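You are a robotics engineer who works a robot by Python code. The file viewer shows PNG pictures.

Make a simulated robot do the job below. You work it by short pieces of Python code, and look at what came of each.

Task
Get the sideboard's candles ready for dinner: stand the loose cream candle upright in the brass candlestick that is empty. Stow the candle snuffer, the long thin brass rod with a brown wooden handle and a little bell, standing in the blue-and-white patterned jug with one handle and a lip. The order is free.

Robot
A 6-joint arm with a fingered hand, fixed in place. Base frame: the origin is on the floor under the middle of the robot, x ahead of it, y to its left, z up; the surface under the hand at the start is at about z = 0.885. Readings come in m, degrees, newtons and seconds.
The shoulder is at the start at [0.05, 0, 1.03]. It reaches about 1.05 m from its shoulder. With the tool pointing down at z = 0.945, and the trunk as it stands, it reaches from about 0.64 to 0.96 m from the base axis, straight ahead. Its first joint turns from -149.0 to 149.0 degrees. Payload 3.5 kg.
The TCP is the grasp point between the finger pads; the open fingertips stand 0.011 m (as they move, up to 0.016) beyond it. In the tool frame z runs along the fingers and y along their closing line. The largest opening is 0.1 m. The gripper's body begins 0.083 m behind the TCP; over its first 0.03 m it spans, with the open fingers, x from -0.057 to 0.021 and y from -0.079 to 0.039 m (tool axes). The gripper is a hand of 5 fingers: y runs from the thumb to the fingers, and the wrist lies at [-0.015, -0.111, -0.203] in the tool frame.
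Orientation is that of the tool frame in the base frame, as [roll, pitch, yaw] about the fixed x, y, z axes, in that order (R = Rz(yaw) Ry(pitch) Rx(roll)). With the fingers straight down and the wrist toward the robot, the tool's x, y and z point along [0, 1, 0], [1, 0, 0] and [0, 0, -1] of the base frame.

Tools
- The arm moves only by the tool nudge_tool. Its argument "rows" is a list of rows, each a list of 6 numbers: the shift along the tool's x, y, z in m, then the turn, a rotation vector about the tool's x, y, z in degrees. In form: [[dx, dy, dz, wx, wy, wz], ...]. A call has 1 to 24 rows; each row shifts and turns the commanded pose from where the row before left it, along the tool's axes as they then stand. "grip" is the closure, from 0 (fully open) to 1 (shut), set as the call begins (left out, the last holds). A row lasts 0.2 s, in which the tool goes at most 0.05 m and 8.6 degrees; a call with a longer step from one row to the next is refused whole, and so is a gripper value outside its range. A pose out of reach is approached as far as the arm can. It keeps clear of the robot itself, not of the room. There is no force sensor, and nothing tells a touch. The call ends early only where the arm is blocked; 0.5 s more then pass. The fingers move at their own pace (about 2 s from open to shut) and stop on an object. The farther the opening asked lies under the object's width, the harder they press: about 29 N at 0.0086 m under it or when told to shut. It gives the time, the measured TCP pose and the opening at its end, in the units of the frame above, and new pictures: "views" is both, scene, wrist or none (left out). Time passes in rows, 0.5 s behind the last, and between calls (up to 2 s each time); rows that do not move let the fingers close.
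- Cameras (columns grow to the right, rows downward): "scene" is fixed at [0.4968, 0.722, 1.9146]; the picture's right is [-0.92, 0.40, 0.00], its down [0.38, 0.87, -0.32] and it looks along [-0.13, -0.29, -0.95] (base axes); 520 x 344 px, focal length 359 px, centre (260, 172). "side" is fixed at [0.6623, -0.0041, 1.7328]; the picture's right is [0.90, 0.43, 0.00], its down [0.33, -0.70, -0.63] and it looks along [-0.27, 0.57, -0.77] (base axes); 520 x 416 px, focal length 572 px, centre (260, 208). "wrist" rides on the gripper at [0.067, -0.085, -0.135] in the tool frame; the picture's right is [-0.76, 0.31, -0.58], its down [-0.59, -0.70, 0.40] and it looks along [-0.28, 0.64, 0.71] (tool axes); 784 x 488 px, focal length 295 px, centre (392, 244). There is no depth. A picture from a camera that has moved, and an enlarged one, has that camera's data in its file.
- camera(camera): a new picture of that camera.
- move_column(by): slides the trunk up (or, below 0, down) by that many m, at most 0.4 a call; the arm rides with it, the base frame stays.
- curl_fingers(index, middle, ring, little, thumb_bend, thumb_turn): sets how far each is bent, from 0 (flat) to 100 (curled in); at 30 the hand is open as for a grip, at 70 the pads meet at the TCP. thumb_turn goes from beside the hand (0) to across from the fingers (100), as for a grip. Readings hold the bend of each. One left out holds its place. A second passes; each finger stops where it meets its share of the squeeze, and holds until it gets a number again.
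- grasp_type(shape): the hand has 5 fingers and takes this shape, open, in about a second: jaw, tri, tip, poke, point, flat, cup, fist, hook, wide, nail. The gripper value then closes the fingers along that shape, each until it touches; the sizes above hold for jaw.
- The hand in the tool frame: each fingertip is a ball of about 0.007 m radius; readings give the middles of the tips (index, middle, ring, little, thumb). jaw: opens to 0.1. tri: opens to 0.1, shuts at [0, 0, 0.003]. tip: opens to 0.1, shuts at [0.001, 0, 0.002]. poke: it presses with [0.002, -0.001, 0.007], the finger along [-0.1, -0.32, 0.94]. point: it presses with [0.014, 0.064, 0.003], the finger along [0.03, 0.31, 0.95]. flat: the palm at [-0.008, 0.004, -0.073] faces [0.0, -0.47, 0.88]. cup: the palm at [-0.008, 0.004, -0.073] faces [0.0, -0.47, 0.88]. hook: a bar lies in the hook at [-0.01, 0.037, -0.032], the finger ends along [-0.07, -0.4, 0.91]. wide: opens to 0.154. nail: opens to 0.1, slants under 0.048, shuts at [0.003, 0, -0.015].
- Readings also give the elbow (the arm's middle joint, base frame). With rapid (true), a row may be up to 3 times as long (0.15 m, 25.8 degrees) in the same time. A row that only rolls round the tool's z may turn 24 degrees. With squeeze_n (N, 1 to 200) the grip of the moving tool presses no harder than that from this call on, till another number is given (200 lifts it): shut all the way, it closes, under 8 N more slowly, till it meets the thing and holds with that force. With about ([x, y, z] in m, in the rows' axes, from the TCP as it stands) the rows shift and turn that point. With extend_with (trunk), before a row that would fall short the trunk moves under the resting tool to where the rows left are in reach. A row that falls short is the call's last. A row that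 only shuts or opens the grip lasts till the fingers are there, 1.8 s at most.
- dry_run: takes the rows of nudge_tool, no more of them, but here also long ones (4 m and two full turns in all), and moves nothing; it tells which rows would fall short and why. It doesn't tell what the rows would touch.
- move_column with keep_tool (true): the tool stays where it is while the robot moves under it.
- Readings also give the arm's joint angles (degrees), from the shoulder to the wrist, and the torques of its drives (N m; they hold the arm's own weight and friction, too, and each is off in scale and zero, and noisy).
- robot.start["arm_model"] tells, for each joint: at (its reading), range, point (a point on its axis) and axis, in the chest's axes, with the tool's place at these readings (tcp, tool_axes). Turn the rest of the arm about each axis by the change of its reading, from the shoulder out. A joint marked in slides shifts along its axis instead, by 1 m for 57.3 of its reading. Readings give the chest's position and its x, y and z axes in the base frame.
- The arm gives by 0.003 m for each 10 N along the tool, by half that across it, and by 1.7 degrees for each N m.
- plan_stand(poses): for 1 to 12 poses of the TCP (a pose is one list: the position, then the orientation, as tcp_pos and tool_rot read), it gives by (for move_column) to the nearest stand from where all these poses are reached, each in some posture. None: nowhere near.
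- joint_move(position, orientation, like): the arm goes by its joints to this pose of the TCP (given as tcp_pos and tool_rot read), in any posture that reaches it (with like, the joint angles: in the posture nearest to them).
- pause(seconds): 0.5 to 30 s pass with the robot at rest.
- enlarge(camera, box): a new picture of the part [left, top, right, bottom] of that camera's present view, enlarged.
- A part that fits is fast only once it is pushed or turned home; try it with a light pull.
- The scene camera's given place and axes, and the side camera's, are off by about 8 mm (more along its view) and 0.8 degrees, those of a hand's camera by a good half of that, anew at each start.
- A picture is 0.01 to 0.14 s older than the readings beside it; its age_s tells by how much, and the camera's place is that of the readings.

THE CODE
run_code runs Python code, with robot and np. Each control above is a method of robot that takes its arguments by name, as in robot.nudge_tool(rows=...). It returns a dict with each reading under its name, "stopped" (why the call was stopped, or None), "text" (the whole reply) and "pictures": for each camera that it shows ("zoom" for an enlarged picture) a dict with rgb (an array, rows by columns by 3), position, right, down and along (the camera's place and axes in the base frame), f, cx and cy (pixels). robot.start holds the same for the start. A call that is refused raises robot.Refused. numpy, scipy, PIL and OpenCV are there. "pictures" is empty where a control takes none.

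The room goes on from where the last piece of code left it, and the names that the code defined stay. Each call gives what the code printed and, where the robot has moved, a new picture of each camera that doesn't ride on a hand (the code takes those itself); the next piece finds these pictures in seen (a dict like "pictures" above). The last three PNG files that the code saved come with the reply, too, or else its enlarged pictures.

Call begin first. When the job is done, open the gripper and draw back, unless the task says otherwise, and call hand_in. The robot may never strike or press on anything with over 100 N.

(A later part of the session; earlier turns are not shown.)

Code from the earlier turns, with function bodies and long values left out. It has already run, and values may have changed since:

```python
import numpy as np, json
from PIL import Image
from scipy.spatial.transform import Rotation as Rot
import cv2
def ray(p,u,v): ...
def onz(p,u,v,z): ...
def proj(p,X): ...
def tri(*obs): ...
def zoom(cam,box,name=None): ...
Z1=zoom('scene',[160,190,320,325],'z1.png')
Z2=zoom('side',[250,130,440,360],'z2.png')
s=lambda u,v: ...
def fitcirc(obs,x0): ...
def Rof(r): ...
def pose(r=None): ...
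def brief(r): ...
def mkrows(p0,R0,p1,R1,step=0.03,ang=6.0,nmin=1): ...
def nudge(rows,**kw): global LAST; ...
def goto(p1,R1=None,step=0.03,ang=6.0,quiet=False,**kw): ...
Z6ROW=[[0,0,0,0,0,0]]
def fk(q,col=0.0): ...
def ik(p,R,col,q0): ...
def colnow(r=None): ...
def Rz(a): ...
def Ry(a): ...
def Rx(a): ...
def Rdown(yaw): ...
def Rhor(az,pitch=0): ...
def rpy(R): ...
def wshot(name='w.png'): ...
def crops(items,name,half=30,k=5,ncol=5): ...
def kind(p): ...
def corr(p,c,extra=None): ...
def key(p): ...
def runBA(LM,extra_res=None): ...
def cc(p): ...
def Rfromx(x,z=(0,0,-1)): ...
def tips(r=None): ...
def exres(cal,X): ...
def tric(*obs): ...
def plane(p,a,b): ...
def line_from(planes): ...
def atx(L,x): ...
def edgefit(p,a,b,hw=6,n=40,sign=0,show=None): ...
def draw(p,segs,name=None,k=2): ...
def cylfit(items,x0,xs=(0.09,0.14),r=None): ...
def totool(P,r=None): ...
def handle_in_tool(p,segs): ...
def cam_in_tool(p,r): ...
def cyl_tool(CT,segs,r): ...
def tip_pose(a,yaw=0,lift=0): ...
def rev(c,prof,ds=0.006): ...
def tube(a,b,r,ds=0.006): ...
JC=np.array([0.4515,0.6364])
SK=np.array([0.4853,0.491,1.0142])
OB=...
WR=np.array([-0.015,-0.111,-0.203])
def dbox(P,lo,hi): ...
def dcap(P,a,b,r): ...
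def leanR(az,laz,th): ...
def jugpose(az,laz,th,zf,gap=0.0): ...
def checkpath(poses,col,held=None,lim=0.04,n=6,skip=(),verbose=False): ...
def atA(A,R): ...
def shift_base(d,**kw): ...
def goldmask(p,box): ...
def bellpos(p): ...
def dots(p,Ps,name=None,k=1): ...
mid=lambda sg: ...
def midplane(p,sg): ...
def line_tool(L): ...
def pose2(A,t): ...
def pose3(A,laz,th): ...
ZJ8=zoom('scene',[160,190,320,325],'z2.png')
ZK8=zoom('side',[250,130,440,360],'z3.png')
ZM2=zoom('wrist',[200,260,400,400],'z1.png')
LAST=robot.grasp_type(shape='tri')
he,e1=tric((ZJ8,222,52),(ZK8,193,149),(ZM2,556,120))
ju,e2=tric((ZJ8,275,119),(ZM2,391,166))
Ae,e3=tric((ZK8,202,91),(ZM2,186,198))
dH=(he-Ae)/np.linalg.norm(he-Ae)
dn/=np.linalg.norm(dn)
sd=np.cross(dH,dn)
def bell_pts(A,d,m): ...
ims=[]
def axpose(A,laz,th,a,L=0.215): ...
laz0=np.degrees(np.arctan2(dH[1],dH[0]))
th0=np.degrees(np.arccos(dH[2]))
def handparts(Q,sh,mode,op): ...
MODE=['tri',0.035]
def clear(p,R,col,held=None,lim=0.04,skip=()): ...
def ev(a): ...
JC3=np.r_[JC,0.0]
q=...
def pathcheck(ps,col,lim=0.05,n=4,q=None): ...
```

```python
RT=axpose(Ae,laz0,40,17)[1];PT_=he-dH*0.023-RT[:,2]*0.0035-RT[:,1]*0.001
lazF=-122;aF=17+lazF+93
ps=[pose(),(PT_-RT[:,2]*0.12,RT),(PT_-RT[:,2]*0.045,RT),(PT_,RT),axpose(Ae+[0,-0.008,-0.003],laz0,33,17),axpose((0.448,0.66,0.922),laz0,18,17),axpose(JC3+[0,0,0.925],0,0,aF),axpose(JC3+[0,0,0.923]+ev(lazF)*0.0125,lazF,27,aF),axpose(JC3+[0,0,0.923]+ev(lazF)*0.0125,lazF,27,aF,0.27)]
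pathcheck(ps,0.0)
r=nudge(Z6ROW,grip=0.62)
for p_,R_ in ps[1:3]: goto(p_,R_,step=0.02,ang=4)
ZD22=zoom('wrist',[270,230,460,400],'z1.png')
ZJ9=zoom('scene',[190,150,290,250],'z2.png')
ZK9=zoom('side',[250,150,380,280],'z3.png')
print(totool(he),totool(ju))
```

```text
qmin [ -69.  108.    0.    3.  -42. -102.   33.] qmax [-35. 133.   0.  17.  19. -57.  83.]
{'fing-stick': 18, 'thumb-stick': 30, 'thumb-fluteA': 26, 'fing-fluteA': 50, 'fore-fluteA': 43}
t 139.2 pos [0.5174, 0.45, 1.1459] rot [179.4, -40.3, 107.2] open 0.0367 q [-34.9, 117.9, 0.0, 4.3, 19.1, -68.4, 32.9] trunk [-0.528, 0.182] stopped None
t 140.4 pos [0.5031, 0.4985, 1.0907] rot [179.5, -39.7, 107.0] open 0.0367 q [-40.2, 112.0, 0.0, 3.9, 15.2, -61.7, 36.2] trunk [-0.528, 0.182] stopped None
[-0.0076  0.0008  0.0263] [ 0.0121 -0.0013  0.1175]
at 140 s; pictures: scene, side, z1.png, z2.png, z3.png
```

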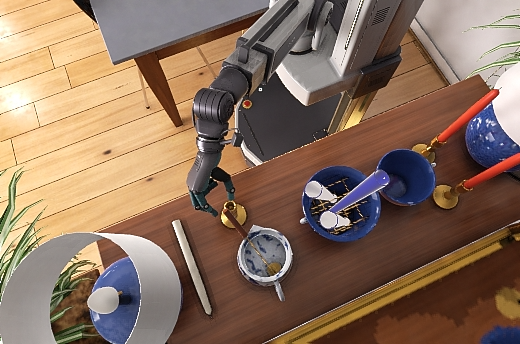

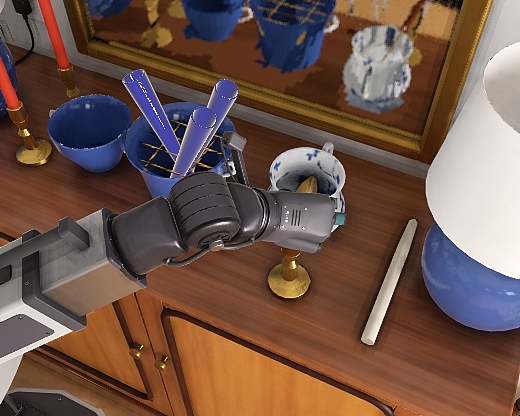

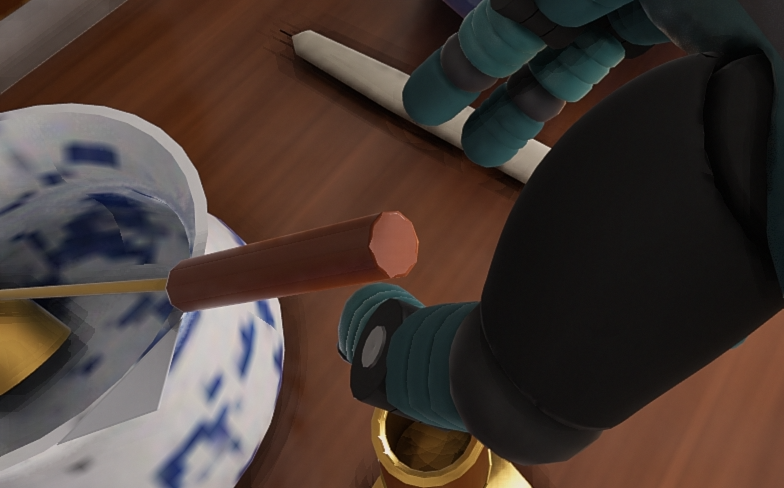

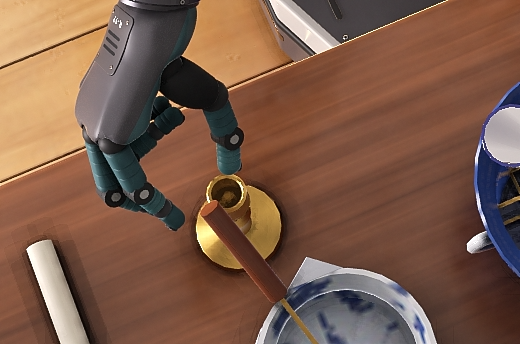

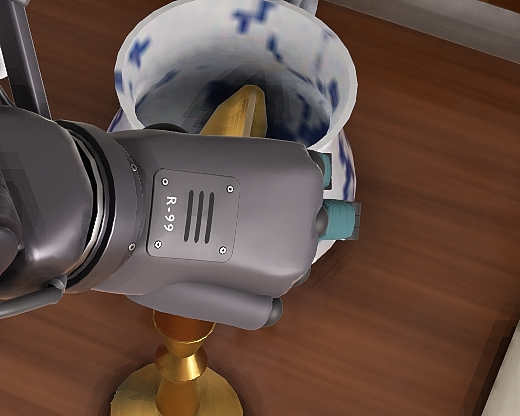

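```python
h2,e1=tric((ZD22,394,244),(ZJ9,209,208));j2,e2=tric((ZD22,178,285),(ZJ9,279,297));print(totool(h2),e1,totool(j2),e2)
print(proj(cc(ZJ9),tips()[[0,1,4]]),proj(cc(ZD22),tips()[[0,1,4]]))
ht=totool(h2);dt=totool(j2)-ht;dt/=np.linalg.norm(dt);g=ht+dt*0.023-np.array([0,0.001,0.0035]);print(g,dt)
r=nudge([[*map(float,g/6),0,0,0]]*6);brief(r)
ZD23=zoom('wrist',[270,230,460,400],'z1.png')
ZJ10=zoom('scene',[190,170,290,260],'z2.png')
```

```text
[-0.007   0.0016  0.0259] [0.0006, 0.0006] [ 0.0137 -0.0009  0.1141] [0.0004, 0.0004]
[[174.374  220.1412]
 [164.9762 208.5559]
 [229.1719 165.8267]] [[425.6802  92.162 ]
 [483.343  139.142 ]
 [370.7971 327.3974]]
[-0.0018 -0.      0.0448] [ 0.2279 -0.0278  0.9733]
t 142.2 pos [0.4949, 0.5246, 1.0547] rot [179.5, -39.7, 107.0] open 0.0367 q [-43.0, 108.1, 0.0, 3.8, 13.2, -57.3, 38.0] trunk [-0.528, 0.182] stopped None
at 142 s; pictures: scene, side, z1.png, z2.png
```

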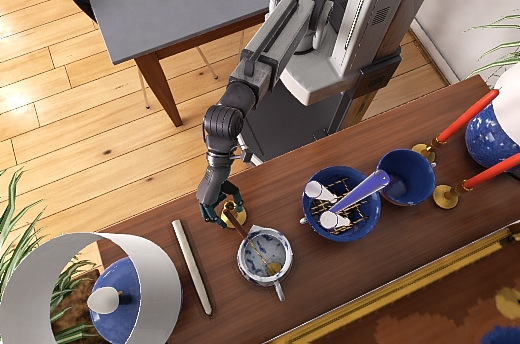

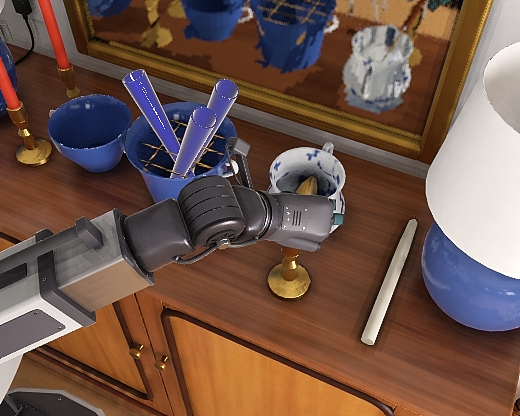

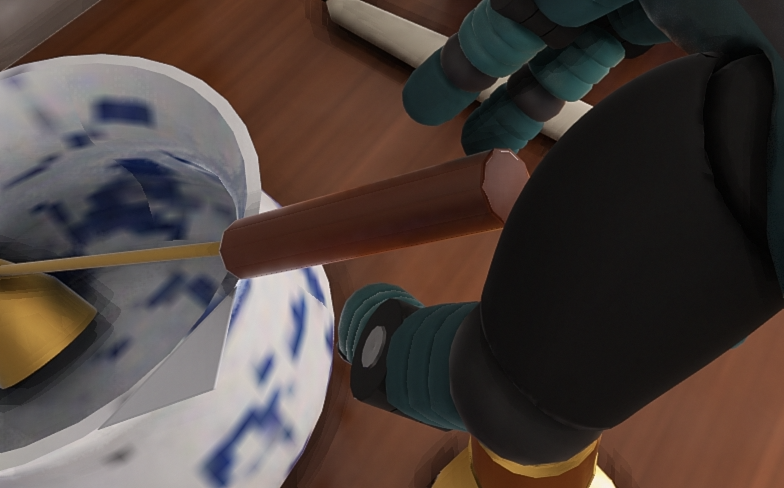

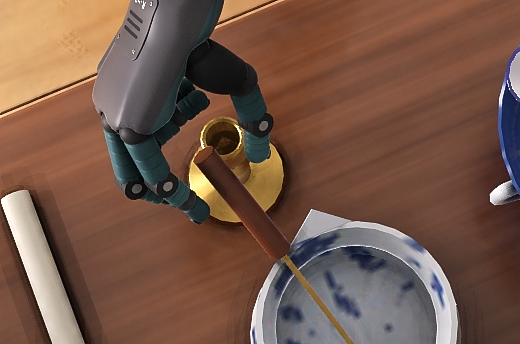

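```python
h3,e1=tric((ZD23,507,187),(ZJ10,206,156));print(totool(h3),e1)
r=nudge(Z6ROW*2,grip=0.78)
r=nudge(Z6ROW*5,grip=0.97,squeeze_n=10);print(r['opening'],r['bend'],r['fingertips'])
LAST=robot.pause(seconds=3);print(LAST['opening'],LAST['bend'],LAST['fingertips'])
ZD24=zoom('wrist',[230,200,460,400],'z1.png')
ZJ11=zoom('scene',[190,170,310,290],'z2.png')
```

```text
[-0.003   0.0018 -0.0195] [0.0013, 0.0013]
0.0094 [67.0, 66.0, 100.0, 100.0, 67.0, 100.0] [[0.0087, 0.0125, 0.0033], [-0.0094, 0.0119, 0.0038], [-0.0234, -0.0202, -0.0536], [-0.0321, -0.018, -0.0615], [-0.001, -0.012, 0.0034]]
0.0085 [67.0, 67.0, 100.0, 100.0, 67.0, 100.0] [[0.0089, 0.0115, 0.0033], [-0.0087, 0.011, 0.0033], [-0.0224, -0.0198, -0.0561], [-0.0321, -0.0169, -0.0624], [-0.001, -0.012, 0.0034]]
at 149 s; pictures: scene, side, z1.png, z2.png
```

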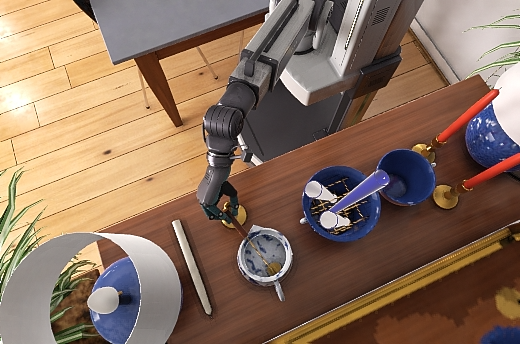

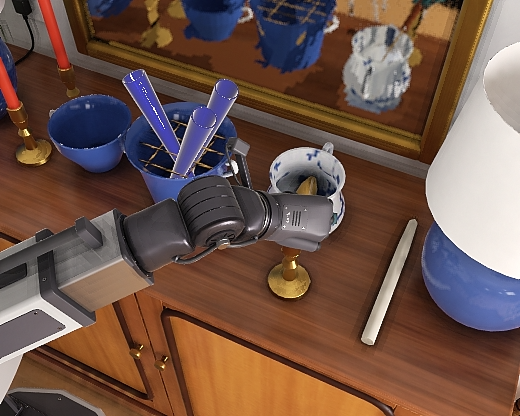

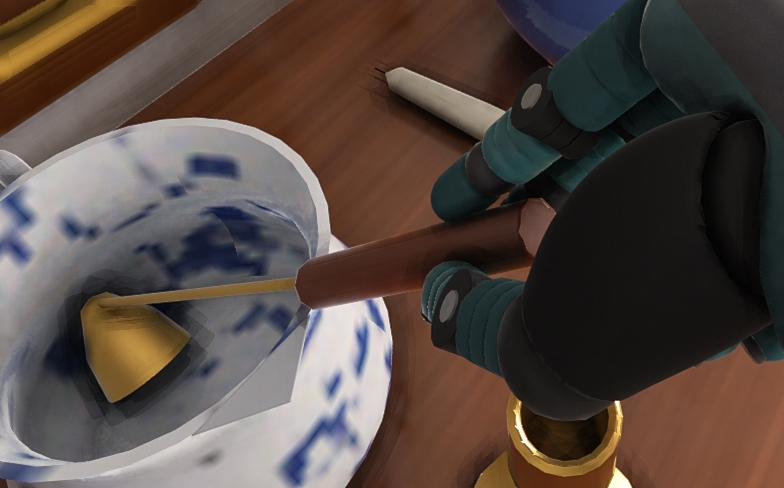

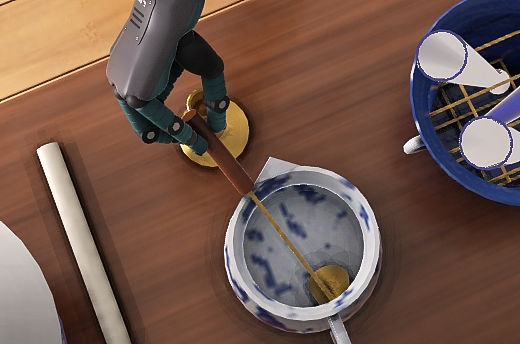

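```python
p,R=pose();Lg=np.linalg.norm(p-Ae);print(Lg)
def mix(A,laz,th,thh,a): return axpose(A,laz,th,a,Lg)[0],axpose(A,laz,thh,a)[1]
for p_,R_ in [mix(Ae+[0,-0.002,-0.001],laz0,44,33,17),mix(Ae+[0.001,-0.008,-0.003],laz0,33,26,17),mix(Ae+[0.003,-0.022,-0.006],laz0,20,16,17)]:
    goto(p_,R_,step=0.01,ang=2)
print(LAST['fingertips'])
ZD25=zoom('wrist',[230,200,460,400],'z1.png')
ZJ12=zoom('scene',[190,170,310,290],'z2.png')
```

```text
0.21913167274495027
t 150.3 pos [0.4906, 0.5483, 1.0829] rot [-179.8, -33.2, 106.9] open 0.0085 q [-46.8, 111.5, 0.0, 5.9, 5.3, -63.8, 41.0] trunk [-0.528, 0.182] stopped None
t 152.2 pos [0.4765, 0.5724, 1.1065] rot [179.6, -25.9, 107.2] open 0.0075 q [-51.3, 114.0, 0.0, 7.8, -3.1, -69.7, 42.9] trunk [-0.528, 0.182] stopped None
t 153.6 pos [0.4716, 0.601, 1.127] rot [179.8, -16.3, 107.1] open 0.0088 q [-55.9, 115.5, 0.0, 10.7, -12.1, -77.1, 43.0] trunk [-0.528, 0.182] stopped None
[[0.008, 0.0094, 0.0028], [-0.0087, 0.011, 0.0033], [-0.0224, -0.0198, -0.0561], [-0.0321, -0.0169, -0.0624], [-0.001, -0.012, 0.0034]]
at 154 s; pictures: scene, side, z1.png, z2.png
```

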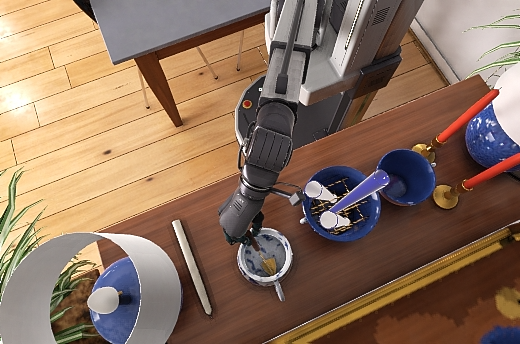

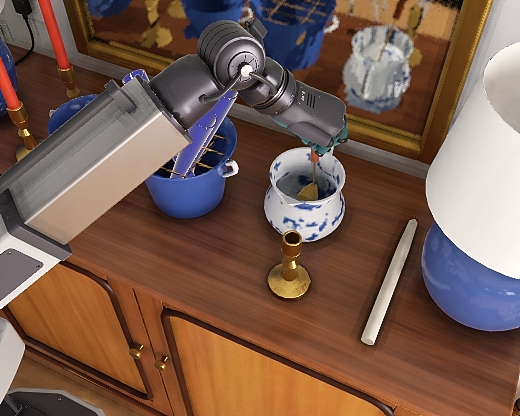

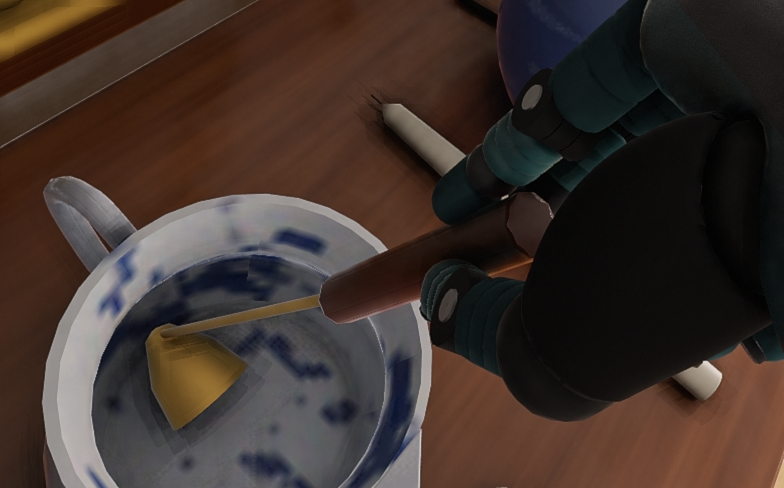

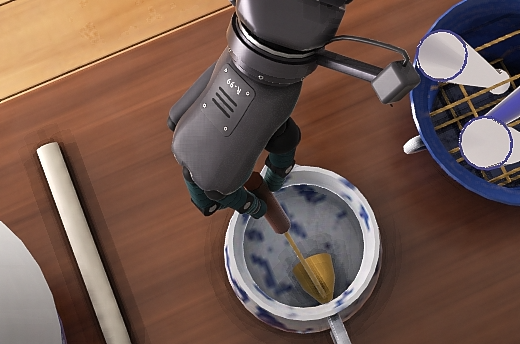

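```python
for p_,R_ in [mix((0.45,0.655,0.919),laz0,8,5,12),mix(JC3+ev(-122)*0.004+[0,0,0.917],0,0,0,-12)]:
    goto(p_,R_,step=0.008,ang=2.5)
print(LAST['fingertips'])
ZD26=zoom('wrist',[230,230,460,420],'z1.png')
ZJ13=zoom('scene',[215,205,315,300],'z2.png')
ZK13=zoom('side',[250,100,370,230],'z3.png')
```

```text
t 155.0 pos [0.4601, 0.6271, 1.137] rot [-179.5, -5.0, 101.9] open 0.0088 q [-61.4, 115.4, 0.0, 13.6, -23.9, -86.8, 46.3] trunk [-0.528, 0.182] stopped None
t 157.4 pos [0.4509, 0.633, 1.1347] rot [179.9, 0.3, 78.2] open 0.0084 q [-65.7, 113.7, 0.0, 16.3, -36.9, -101.6, 65.8] trunk [-0.528, 0.182] stopped None
[[0.0089, 0.0096, 0.0034], [-0.0087, 0.011, 0.0033], [-0.0224, -0.0198, -0.0561], [-0.0321, -0.0169, -0.0624], [-0.0008, -0.0125, 0.0028]]
at 157 s; pictures: scene, side, z1.png, z2.png, z3.png
```

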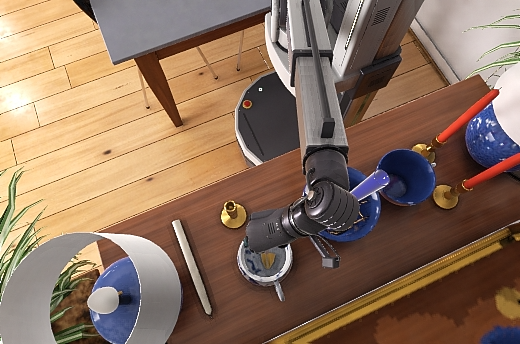

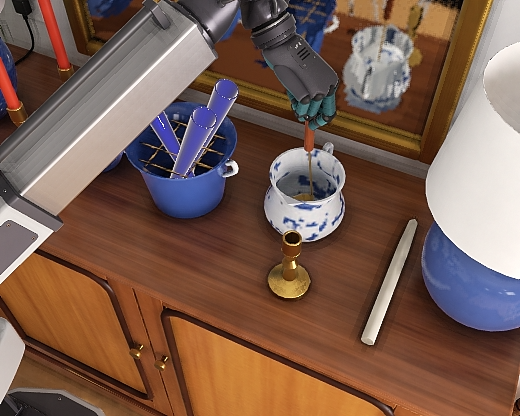

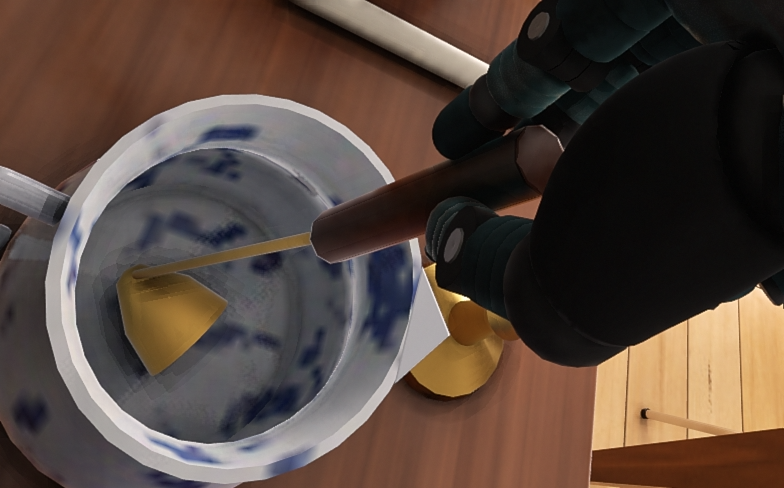

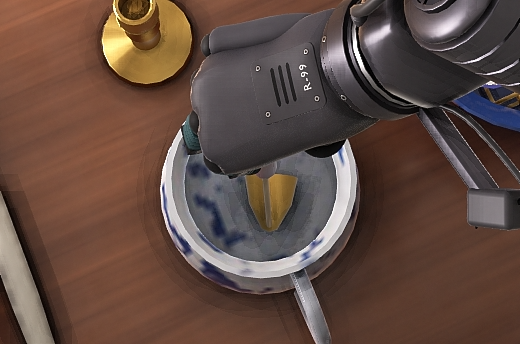

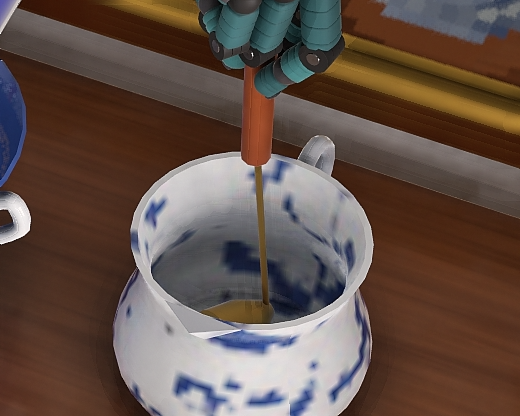

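```python
p,R=pose()
A1,e1=tric((ZD26,133,274),(ZJ13,269,229),(ZK13,266,306));J1,e2=tric((ZD26,322,237),(ZK13,257,158));print(A1,e1,J1,e2)
d1=(p+R@np.array([0,0.001,0.003])-A1);print(np.linalg.norm(d1));d1/=np.linalg.norm(d1);print(d1)
m=ev(-117);m-=d1*(m@d1);m/=np.linalg.norm(m);B=bell_pts(A1,d1,m);print(B[:,2].min())
Image.fromarray(np.hstack([dots(ZD26,B,k=3)[750:1150,320:720],dots(ZJ13,B,k=4)[600:1000,880:1280]])).save('c.png')
A_T3=totool(A1);U_T3=d1@R;M_T3=m@R
LAZ=-120;e=ev(LAZ)
def Aat(th,up=0):
    t=np.radians(th);C=JC3+e*0.0328+[0,0,0.888+up]
    return C+e*(-0.033*np.cos(t)+0.019*np.sin(t))+[0,0,0.019*np.cos(t)+0.033*np.sin(t)]
way=[pose3(Aat(9,0.004),LAZ,9),pose3(Aat(18,0.003),LAZ,18),pose3(Aat(26,0.003),LAZ,26)]
MODE[:]=['tri',0.012];pathcheck([pose()]+way,colnow())
for p_,R_ in way: goto(p_,R_,step=0.008,ang=2)
print(LAST['fingertips'])
ZD27=zoom('wrist',[230,230,460,420],'z1.png')
ZJ14=zoom('scene',[215,205,315,300],'z2.png')
```

```text
[0.4565 0.6643 0.9187] [0.0012, 0.0014, 0.0008] [0.4503 0.638  1.0612] [0.0001, 0.0001]
0.2153710040805379
[-0.0214 -0.1464  0.989 ]
0.8953409641042568
qmin [ -69.  114.    0.    7.  -42. -103.   66.] qmax [-66. 116.   0.  16. -37. -92.  79.]
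{'thumb-fluteA': 41}
t 158.9 pos [0.4307, 0.603, 1.1323] rot [177.1, 0.1, 75.5] open 0.0078 q [-67.1, 114.0, 0.0, 14.6, -40.7, -103.2, 68.2] trunk [-0.528, 0.182] stopped None
t 160.3 pos [0.4127, 0.573, 1.1268] rot [174.5, -8.7, 75.1] open 0.0078 q [-68.0, 115.0, 0.0, 10.8, -41.4, -97.6, 74.0] trunk [-0.528, 0.182] stopped None
t 161.6 pos [0.3973, 0.5437, 1.1182] rot [172.8, -16.4, 75.7] open 0.0078 q [-68.6, 115.6, 0.0, 7.3, -41.8, -92.3, 79.0] trunk [-0.528, 0.182] stopped None
[[0.0089, 0.0096, 0.0034], [-0.0082, 0.0104, 0.0028], [-0.0224, -0.0198, -0.0561], [-0.0321, -0.0169, -0.0624], [0.0001, -0.012, 0.0028]]
at 162 s; pictures: scene, side, c.png, z1.png, z2.png
```

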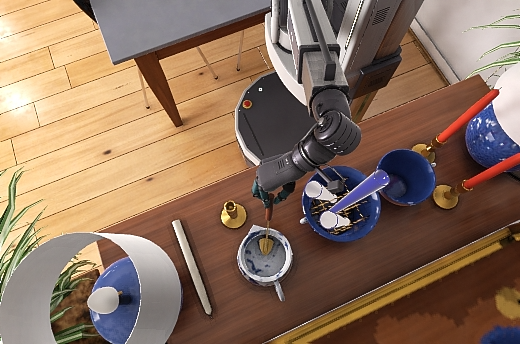

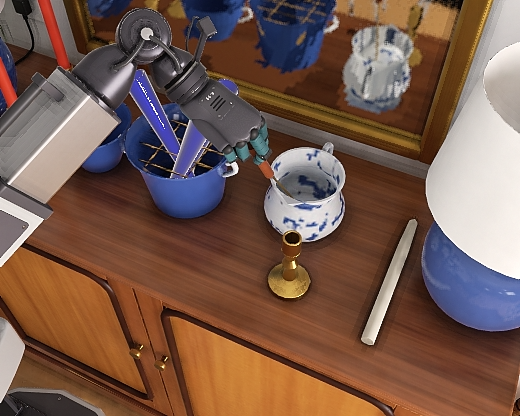

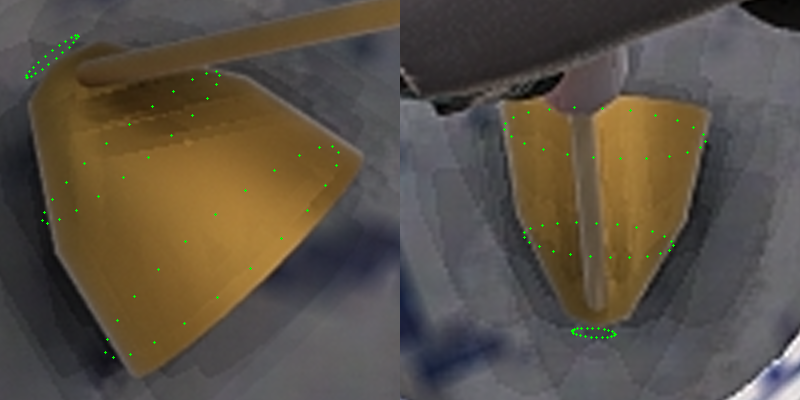

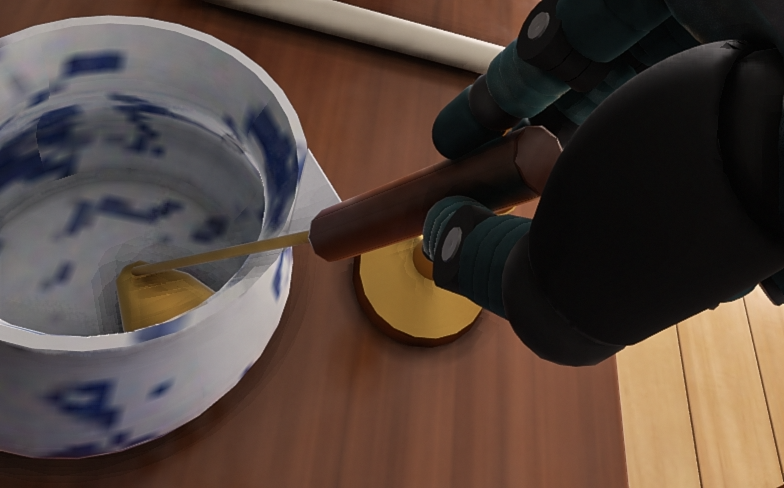

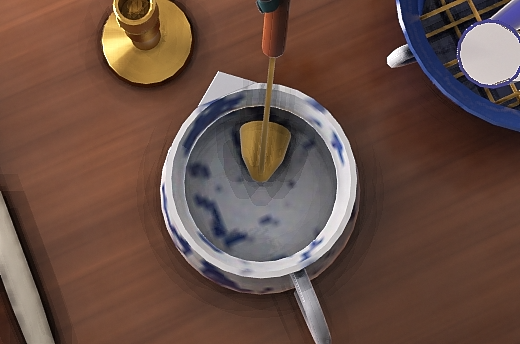

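```python
def track(ref,cur,c,h=18,s=14):
    T=ref['rgb'][c[1]-h:c[1]+h,c[0]-h:c[0]+h];I=cur['rgb'][c[1]-h-s:c[1]+h+s,c[0]-h-s:c[0]+h+s]
    f=lambda a:cv2.GaussianBlur(a[...,0].astype(np.float32)-a[...,2],(0,0),1)
    M=cv2.matchTemplate(f(I),f(T),cv2.TM_CCOEFF_NORMED);y,x=np.unravel_index(M.argmax(),M.shape)
    def sub(a,b,c_): return 0.5*(a-c_)/(a-2*b+c_)
    dx=sub(*M[y,x-1:x+2]) if 0<x<M.shape[1]-1 else 0;dy=sub(*M[y-1:y+2,x]) if 0<y<M.shape[0]-1 else 0
    return np.array([x+dx-s,y+dy-s]).round(1)
print(track(ZD26,ZD27,(133,274)))
u=e*np.sin(np.radians(26))+[0,0,np.cos(np.radians(26))]
for i in range(6):
    r=shift_base(-u*0.0015);Z=zoom('wrist',[230,230,460,420],'z1.png');b=track(ZD27,Z,(133,272));hh=track(ZD27,Z,(320,236))
    print(r['tcp_pos'],b,hh,r['joint torques'])
    if np.abs(b).max()>1.5: break
ZJ15=zoom('scene',[215,205,315,300],'z2.png')
ZK15=zoom('side',[240,120,360,250],'z3.png')
```

```text
[-0.9 -3.5]
[0.3969, 0.5442, 1.1179] [-0.3 -2.1] [ 0.1 -1. ] [1.17, 15.14, -0.06, 17.72, -0.45, 0.46, -0.12]
at 162 s; pictures: scene, side, z1.png, z2.png, z3.png
```

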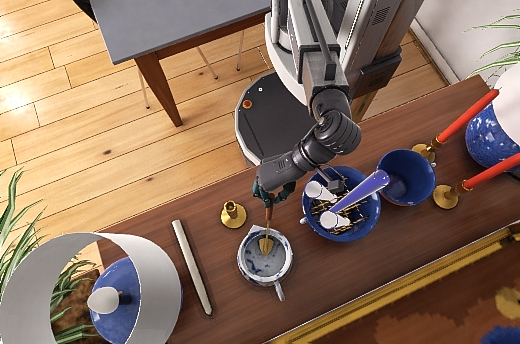

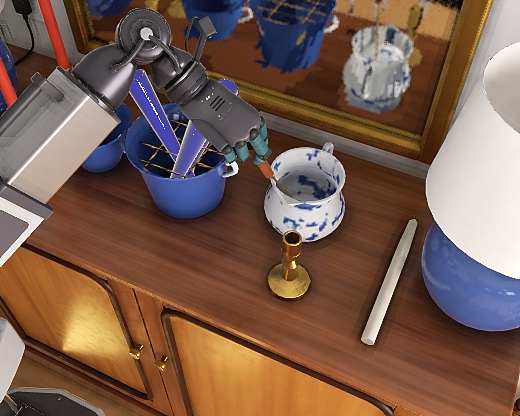

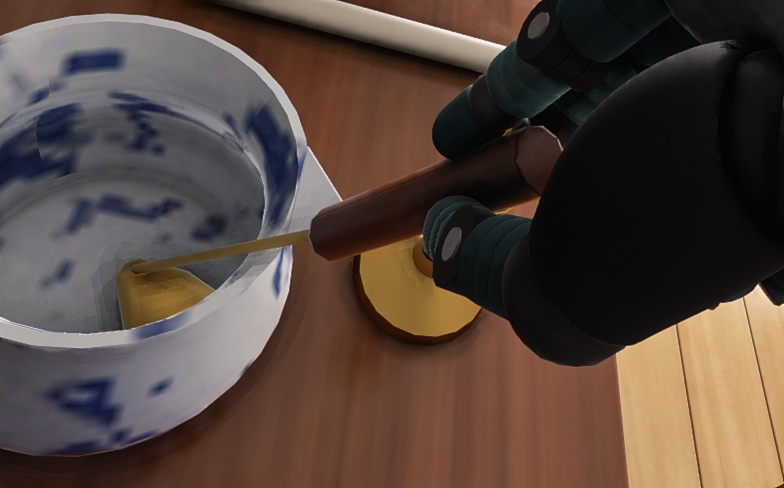

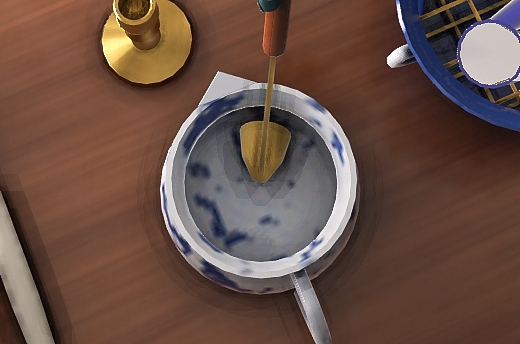

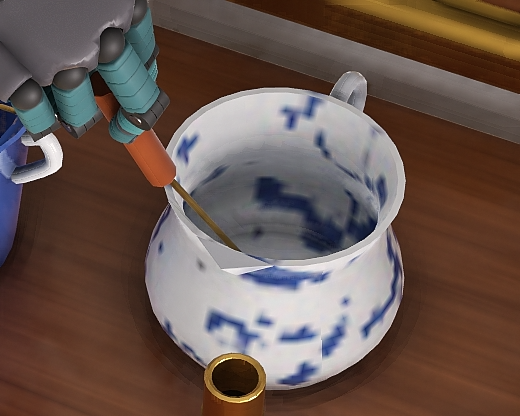

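```python
SB=[240,215,290,265]
S0=zoom('scene',SB,'z0.png');W_0=zoom('wrist',[230,230,460,420])
bc=proj(cc(S0),Aat(26,0.0)).round().astype(int);print(bc)
print(track(ZJ14,ZJ15,(262,172)),track(ZJ14,ZJ15,(215,95)))
for i in range(3):
    r=shift_base(-u*0.0015);Z=zoom('wrist',[230,230,460,420],'z1.png');S=zoom('scene',SB,'z2.png')
    print(r['tcp_pos'],'inhand',track(W_0,Z,(133,270)),track(W_0,Z,(320,236)),'scene bell',track(S0,S,tuple(bc),25),r['joint torques'])
```

```text
[261 261]
[0.1 0.1] [ 0. -0.]
[0.3977, 0.5451, 1.1173] inhand [ 3.4 -0.7] [1.1 0.2] scene bell [-3.1 -0.1] [1.41, 13.21, -0.05, 17.02, -0.1, 0.41, -0.12]
[0.3975, 0.5453, 1.1175] inhand [ 4.5 -0.6] [2. 0.] scene bell [-3.1  0.3] [1.53, 11.55, -0.02, 16.49, 0.2, 0.34, -0.19]
[0.3976, 0.5455, 1.1169] inhand [3.8 0.8] [3.1 0.3] scene bell [-3.2  0.5] [1.47, 10.45, 0.0, 15.4, 0.31, 0.29, -0.15]
at 164 s; pictures: scene, side, z0.png, z1.png, z2.png
```

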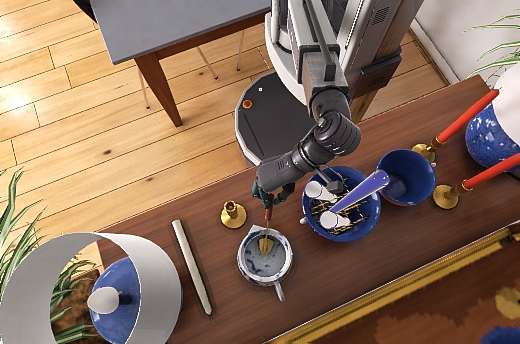

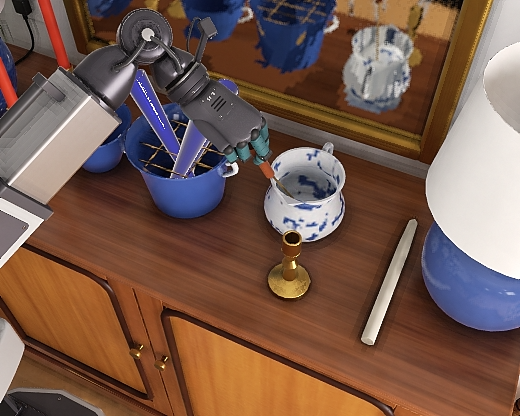

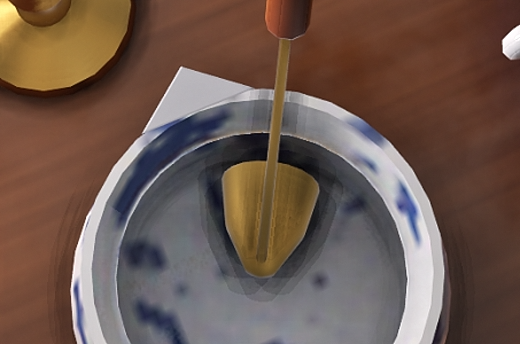

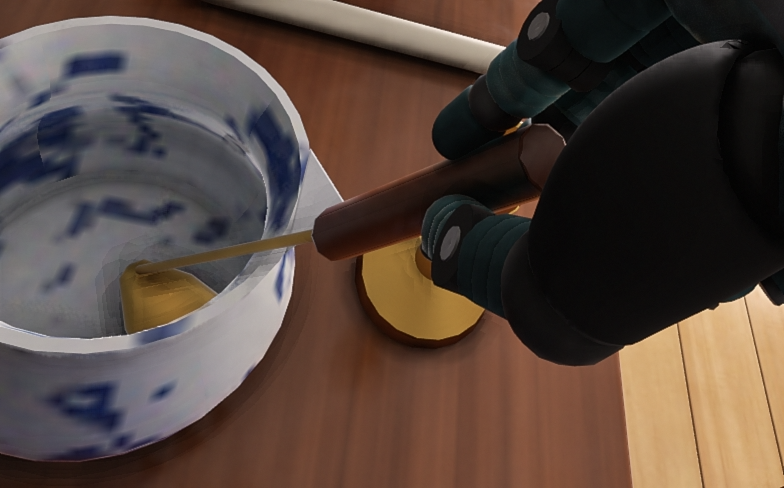

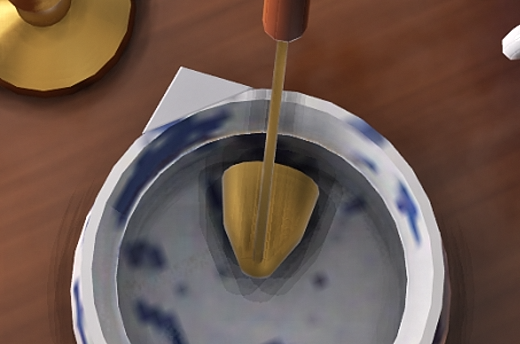

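```python
r=shift_base(u*0.0035);print(r['joint torques'])
p,R=pose();C=JC3+e*0.0328+[0,0,0.89];hx=np.array([-e[1],e[0],0])
W_1=zoom('wrist',[230,230,460,420]);S1=zoom('scene',SB)
for i in range(2):
    r=nudge([[0,0,0,*map(float,R.T@hx*0.75)]],about=totool(C).tolist());Z=zoom('wrist',[230,230,460,420]);S=zoom('scene',SB)
    print(r['tcp_pos'],'inhand',track(W_1,Z,(135,270)),track(W_1,Z,(320,236)),'scene bell',track(S1,S,tuple(bc),25),track(S1,S,(286,36),20),r['joint torques'])
S2=zoom('scene',SB,'z0.png')
r=nudge(Z6ROW*4,grip=0.86);print(r['opening'],r['fingertips'])
ZD28=zoom('wrist',[230,230,460,420],'z1.png');S3=zoom('scene',SB,'z2.png')
```

```text
[1.04, 15.33, -0.02, 17.03, -0.46, 0.47, -0.11]
[0.3964, 0.5436, 1.1171] inhand [-3.2  0.8] [-0.7  0.4] scene bell [ 1.9 -0.3] [-0.1 -3.6] [1.38, 15.52, -0.03, 18.02, -0.58, 0.59, -0.03]
[0.395, 0.5399, 1.1146] inhand [-2.5  1.8] [-0.7 -1.7] scene bell [ 2.1 -1.4] [  0.2 -10.7] [1.33, 14.84, 0.02, 18.44, -0.48, 0.57, -0.07]
0.0148 [[0.0096, 0.013, 0.0028], [-0.009, 0.0148, 0.0033], [-0.0229, -0.0196, -0.0545], [-0.0319, -0.0163, -0.0621], [-0.0014, -0.0152, 0.0025]]
at 167 s; pictures: scene, side, z0.png, z1.png, z2.png
```

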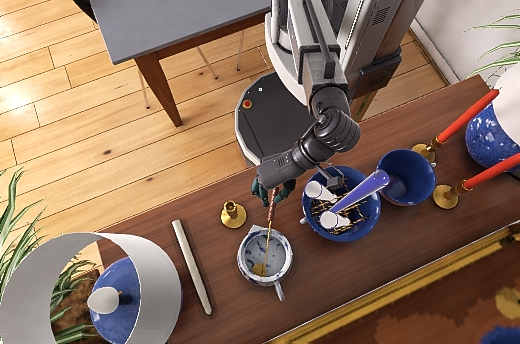

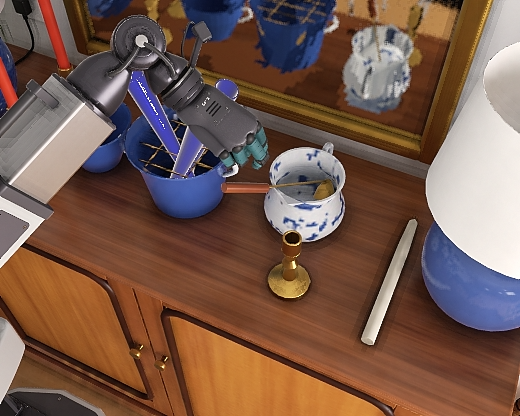

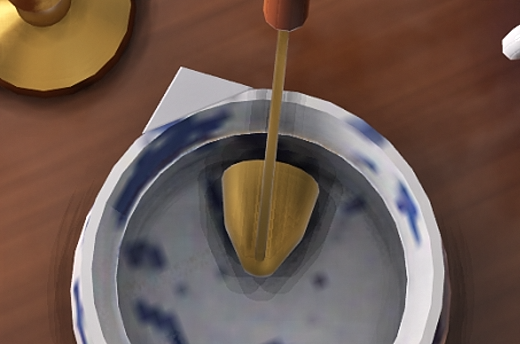

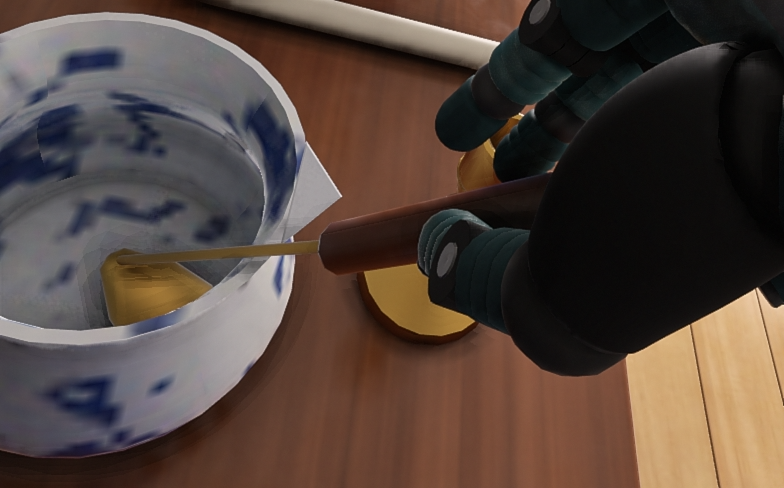

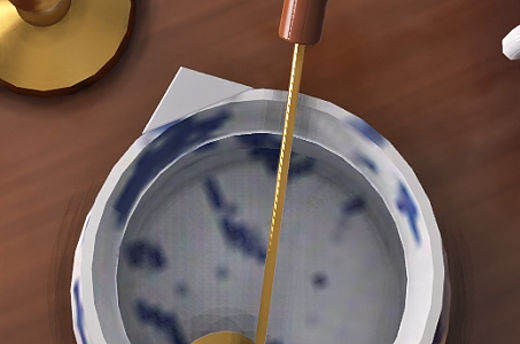

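```python
p,R=pose()
way=[(p+[0.01,-0.005,0.07],R),([0.47,0.47,1.23],Rdown(90))]
pathcheck([pose()]+way,colnow())
for p_,R_ in way: goto(p_,R_,step=0.02,ang=4)
LAST=robot.grasp_type(shape='jaw')
W12=wshot('w1.png')
ZJ16=zoom('scene',[160,170,330,325],'z2.png')
ZK16=zoom('side',[210,130,440,360],'z3.png')
```

```text
qmin [ -69.  115.    0.    7.  -42. -101.   43.] qmax [-56. 126.   0.  11. -31. -91.  80.]
{'fing-fluteA': 50, 'thumb-fluteA': 37, 'fore-fluteA': 46}
t 168.1 pos [0.4039, 0.5361, 1.1836] rot [172.5, -17.7, 75.8] open 0.0136 q [-67.6, 121.2, 0.0, 8.6, -41.7, -94.7, 75.5] trunk [-0.528, 0.182] stopped None
t 169.9 pos [0.4715, 0.469, 1.2311] rot [179.4, -0.1, 90.0] open 0.0136 q [-55.7, 126.3, 0.0, 11.4, -30.7, -101.0, 42.9] trunk [-0.528, 0.182] stopped None
at 171 s; pictures: scene, side, w1.png, z2.png, z3.png
```

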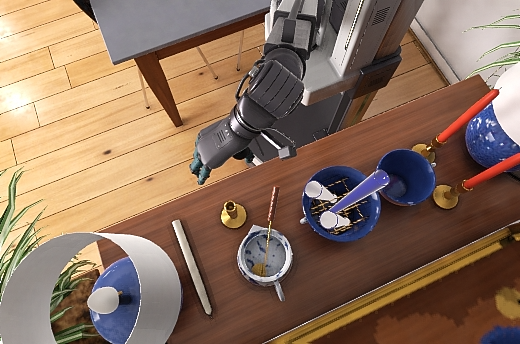

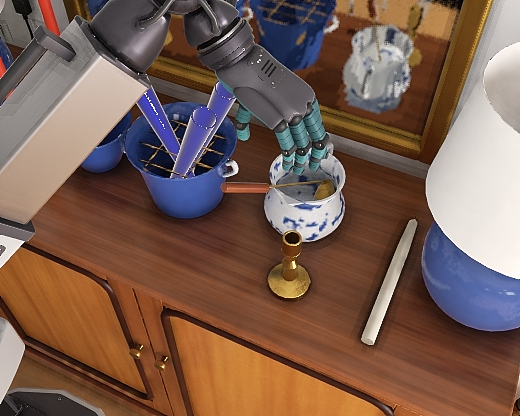

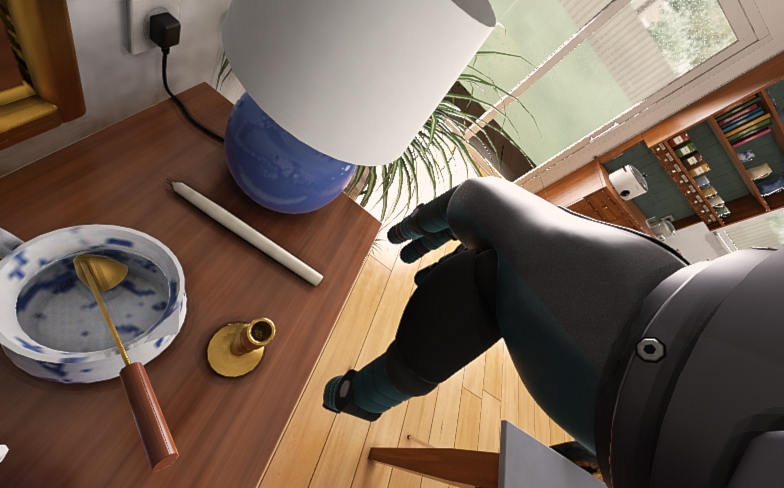

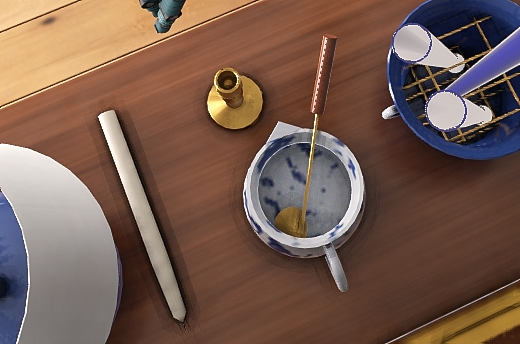

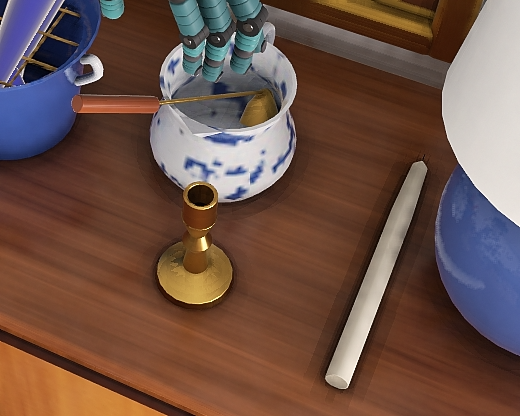

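```python
hs,e1=tric((ZJ16,330,39),(ZK16,78,104),(W12,165,461));As,e2=tric((ZJ16,303,233),(ZK16,268,91),(W12,84,260));print(hs,e1,As,e2,np.degrees(np.arccos((hs-As)[2]/np.linalg.norm(hs-As))))
OB['snuf']=tube(hs+(As-hs)*0.45,hs,0.008,0.004)
ZS1=zoom('wrist',[195,300,295,385],'z1.png')
ZC1=zoom('wrist',[155,165,340,300],'z2.png')
ZS2=zoom('side',[255,220,325,305],'z3.png')
ZS3=zoom('scene',[205,190,262,235])
ZC2=zoom('scene',[150,215,240,320]);ZC3=zoom('side',[340,205,440,355])
```

```text
[0.3631 0.5044 1.0599] [0.0014, 0.0011, 0.0015] [0.4776 0.6795 0.9574] [0.0055, 0.0033, 0.0024] 63.89836625416618
at 171 s; pictures: z1.png, z2.png, z3.png
```

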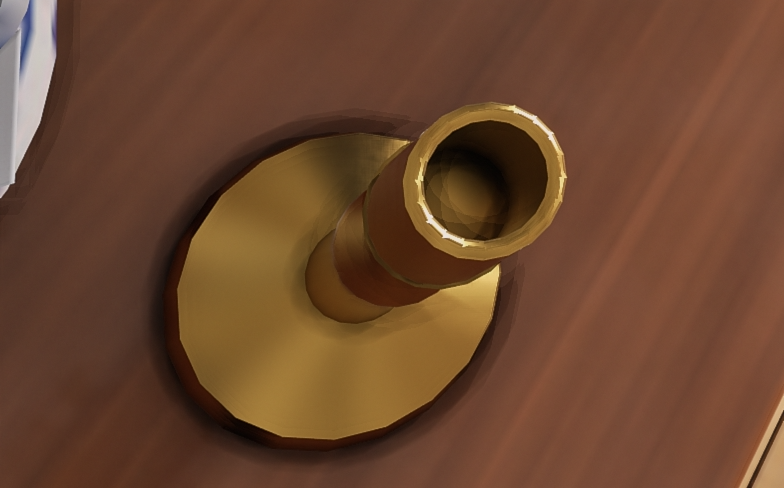

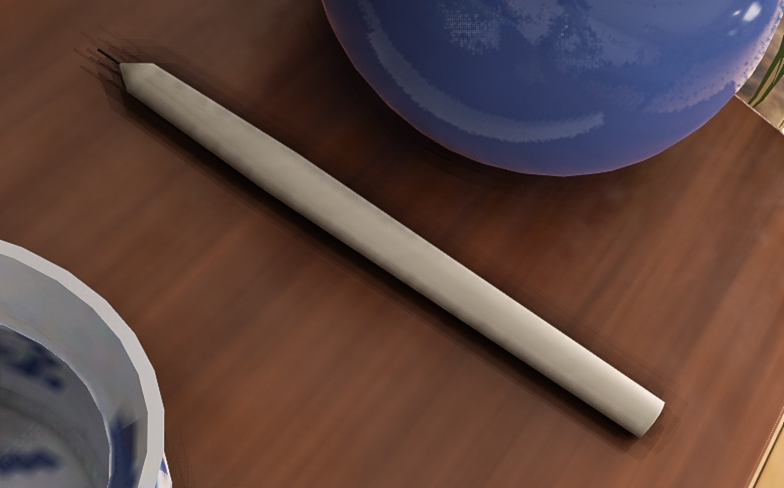

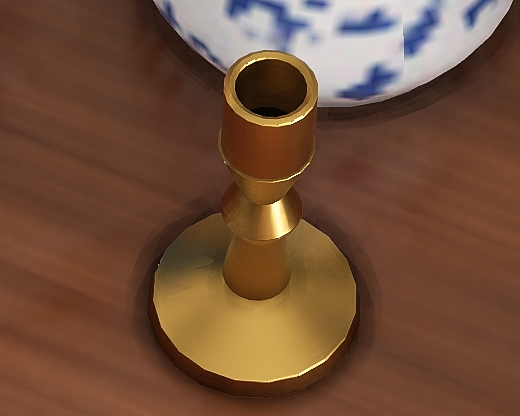

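```python
L=line_from([plane(ZJ16,(330,39),(304,225)),plane(ZK16,(78,104),(250,93)),plane(W12,(165,461),(97,290))]);d=L[1]*np.sign(L[1][2]);print('snuffer',np.degrees(np.arccos(d[2])),hs-d*0.239,L[2])
print('sock',tric((ZS1,485,181),(ZS2,270,88),(Z1,235,41)))
for p,pts in ((ZS1,[(424,181),(547,181),(486,121),(486,241)]),(ZS1,[(404,181),(567,181),(492,102),(480,260)]),(ZS2,[(234,88),(307,88),(270,59),(270,118)])):
    P=np.array([onz(cc(p),u,v,1.0142) for u,v in pts]);print(P.mean(0),np.linalg.norm(P[0]-P[1]),np.linalg.norm(P[2]-P[3]))
print('floor of socket',tric((ZS1,466,193),(Z1,235.7,45)), [proj(cc(ZS1),SK-[0,0,h]) for h in (0,0.02,0.03)])
Bt,e1=tric((ZC1,652,419),(Z2,300.7,381.6),(Z1,96.4,79.5));Tp,e2=tric((ZC1,121,66),(Z2,385,161),(Z1,182,317.5));print(Bt,e1,Tp,e2)
def widths(p,A,B,ss,hw=0.018,thr=None):
    d=(B-A)/np.linalg.norm(B-A);q=cc(p);out=[]
    g=cv2.GaussianBlur(p['rgb'][...,2].astype(np.float32),(0,0),0.6)
    for s_ in ss:
        P=A+d*s_;n=np.cross(d,P-q['position']);n/=np.linalg.norm(n);o=np.linspace(-hw,hw,361);S=0
        for ds in np.linspace(-0.002,0.002,5):
            uv=proj(q,P+d*ds+o[:,None]*n).astype(np.float32);S=S+cv2.remap(g,uv[None,:,0],uv[None,:,1],cv2.INTER_LINEAR)[0]
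        G=np.gradient(cv2.GaussianBlur(S[None],(0,0),3)[0]);a=o[G[:150].argmax()];b=o[210+G[210:].argmin()];out.append((round((b-a)*1000,1),round((a+b)*500,1)))
    return out
ss=[0.004,0.012,0.02,0.03,0.05,0.08,0.11,0.14,0.17,0.2,0.23,0.25]
for p in (ZC1,ZC2,ZC3): print(widths(p,Bt,Tp,ss))
Image.fromarray(ZC2['rgb']).save('z1.png');Image.fromarray(ZC3['rgb']).save('z2.png');Image.fromarray(ZS3['rgb']).save('z3.png')
```

```text
snuffer 62.82188514024941 [0.4785 0.683  0.9507] [ 0.0003  0.     -0.0003]
sock (array([0.4859, 0.491 , 1.0157]), [0.0013, 0.0008, 0.0011])
[0.4878 0.4901 1.0142] 0.022852613073760207 0.023048399899484463
[0.4879 0.4901 1.0142] 0.030293301196191284 0.030280165079423143
[0.4851 0.4914 1.0142] 0.023228356009997023 0.02323913175109719
floor of socket (array([0.4866, 0.4919, 1.0033]), [0.0011, 0.0011]) [array([474.907 , 189.9571]), array([447.9794, 209.5052]), array([435.3188, 218.696 ])]
[0.6442 0.4388 0.8966] [0.0015, 0.0006, 0.0017] [0.6444 0.7105 0.8974] [0.0012, 0.001, 0.0009]
[(np.float64(21.3), np.float64(-1.1)), (np.float64(21.3), np.float64(-1.1)), (np.float64(21.2), np.float64(-1.1)), (np.float64(21.3), np.float64(-1.2)), (np.float64(21.2), np.float64(-1.2)), (np.float64(21.2), np.float64(-1.3)), (np.float64(21.2), np.float64(-1.3)), (np.float64(21.2), np.float64(-1.4)), (np.float64(21.2), np.float64(-1.5)), (np.float64(21.1), np.float64(-1.6)), (np.float64(18.5), np.float64(-1.7)), (np.float64(16.9), np.float64(-1.6))]
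[(np.float64(21.6), np.float64(0.7)), (np.float64(21.6), np.float64(0.7)), (np.float64(21.5), np.float64(0.8)), (np.float64(21.6), np.float64(0.8)), (np.float64(21.5), np.float64(0.8)), (np.float64(21.6), np.float64(0.9)), (np.float64(21.5), np.float64(1.0)), (np.float64(21.4), np.float64(1.2)), (np.float64(21.5), np.float64(1.3)), (np.float64(21.3), np.float64(1.4)), (np.float64(18.9), np.float64(1.4)), (np.float64(17.1), np.float64(1.4))]
[(np.float64(21.5), np.float64(0.7)), (np.float64(21.5), np.float64(0.7)), (np.float64(21.5), np.float64(0.7)), (np.float64(21.4), np.float64(0.6)), (np.float64(21.4), np.float64(0.6)), (np.float64(21.4), np.float64(0.5)), (np.float64(21.4), np.float64(0.5)), (np.float64(21.3), np.float64(0.4)), (np.float64(21.4), np.float64(0.4)), (np.float64(21.2), np.float64(0.4)), (np.float64(18.7), np.float64(0.4)), (np.float64(16.9), np.float64(0.3))]
at 171 s; pictures: z1.png, z2.png, z3.png
```

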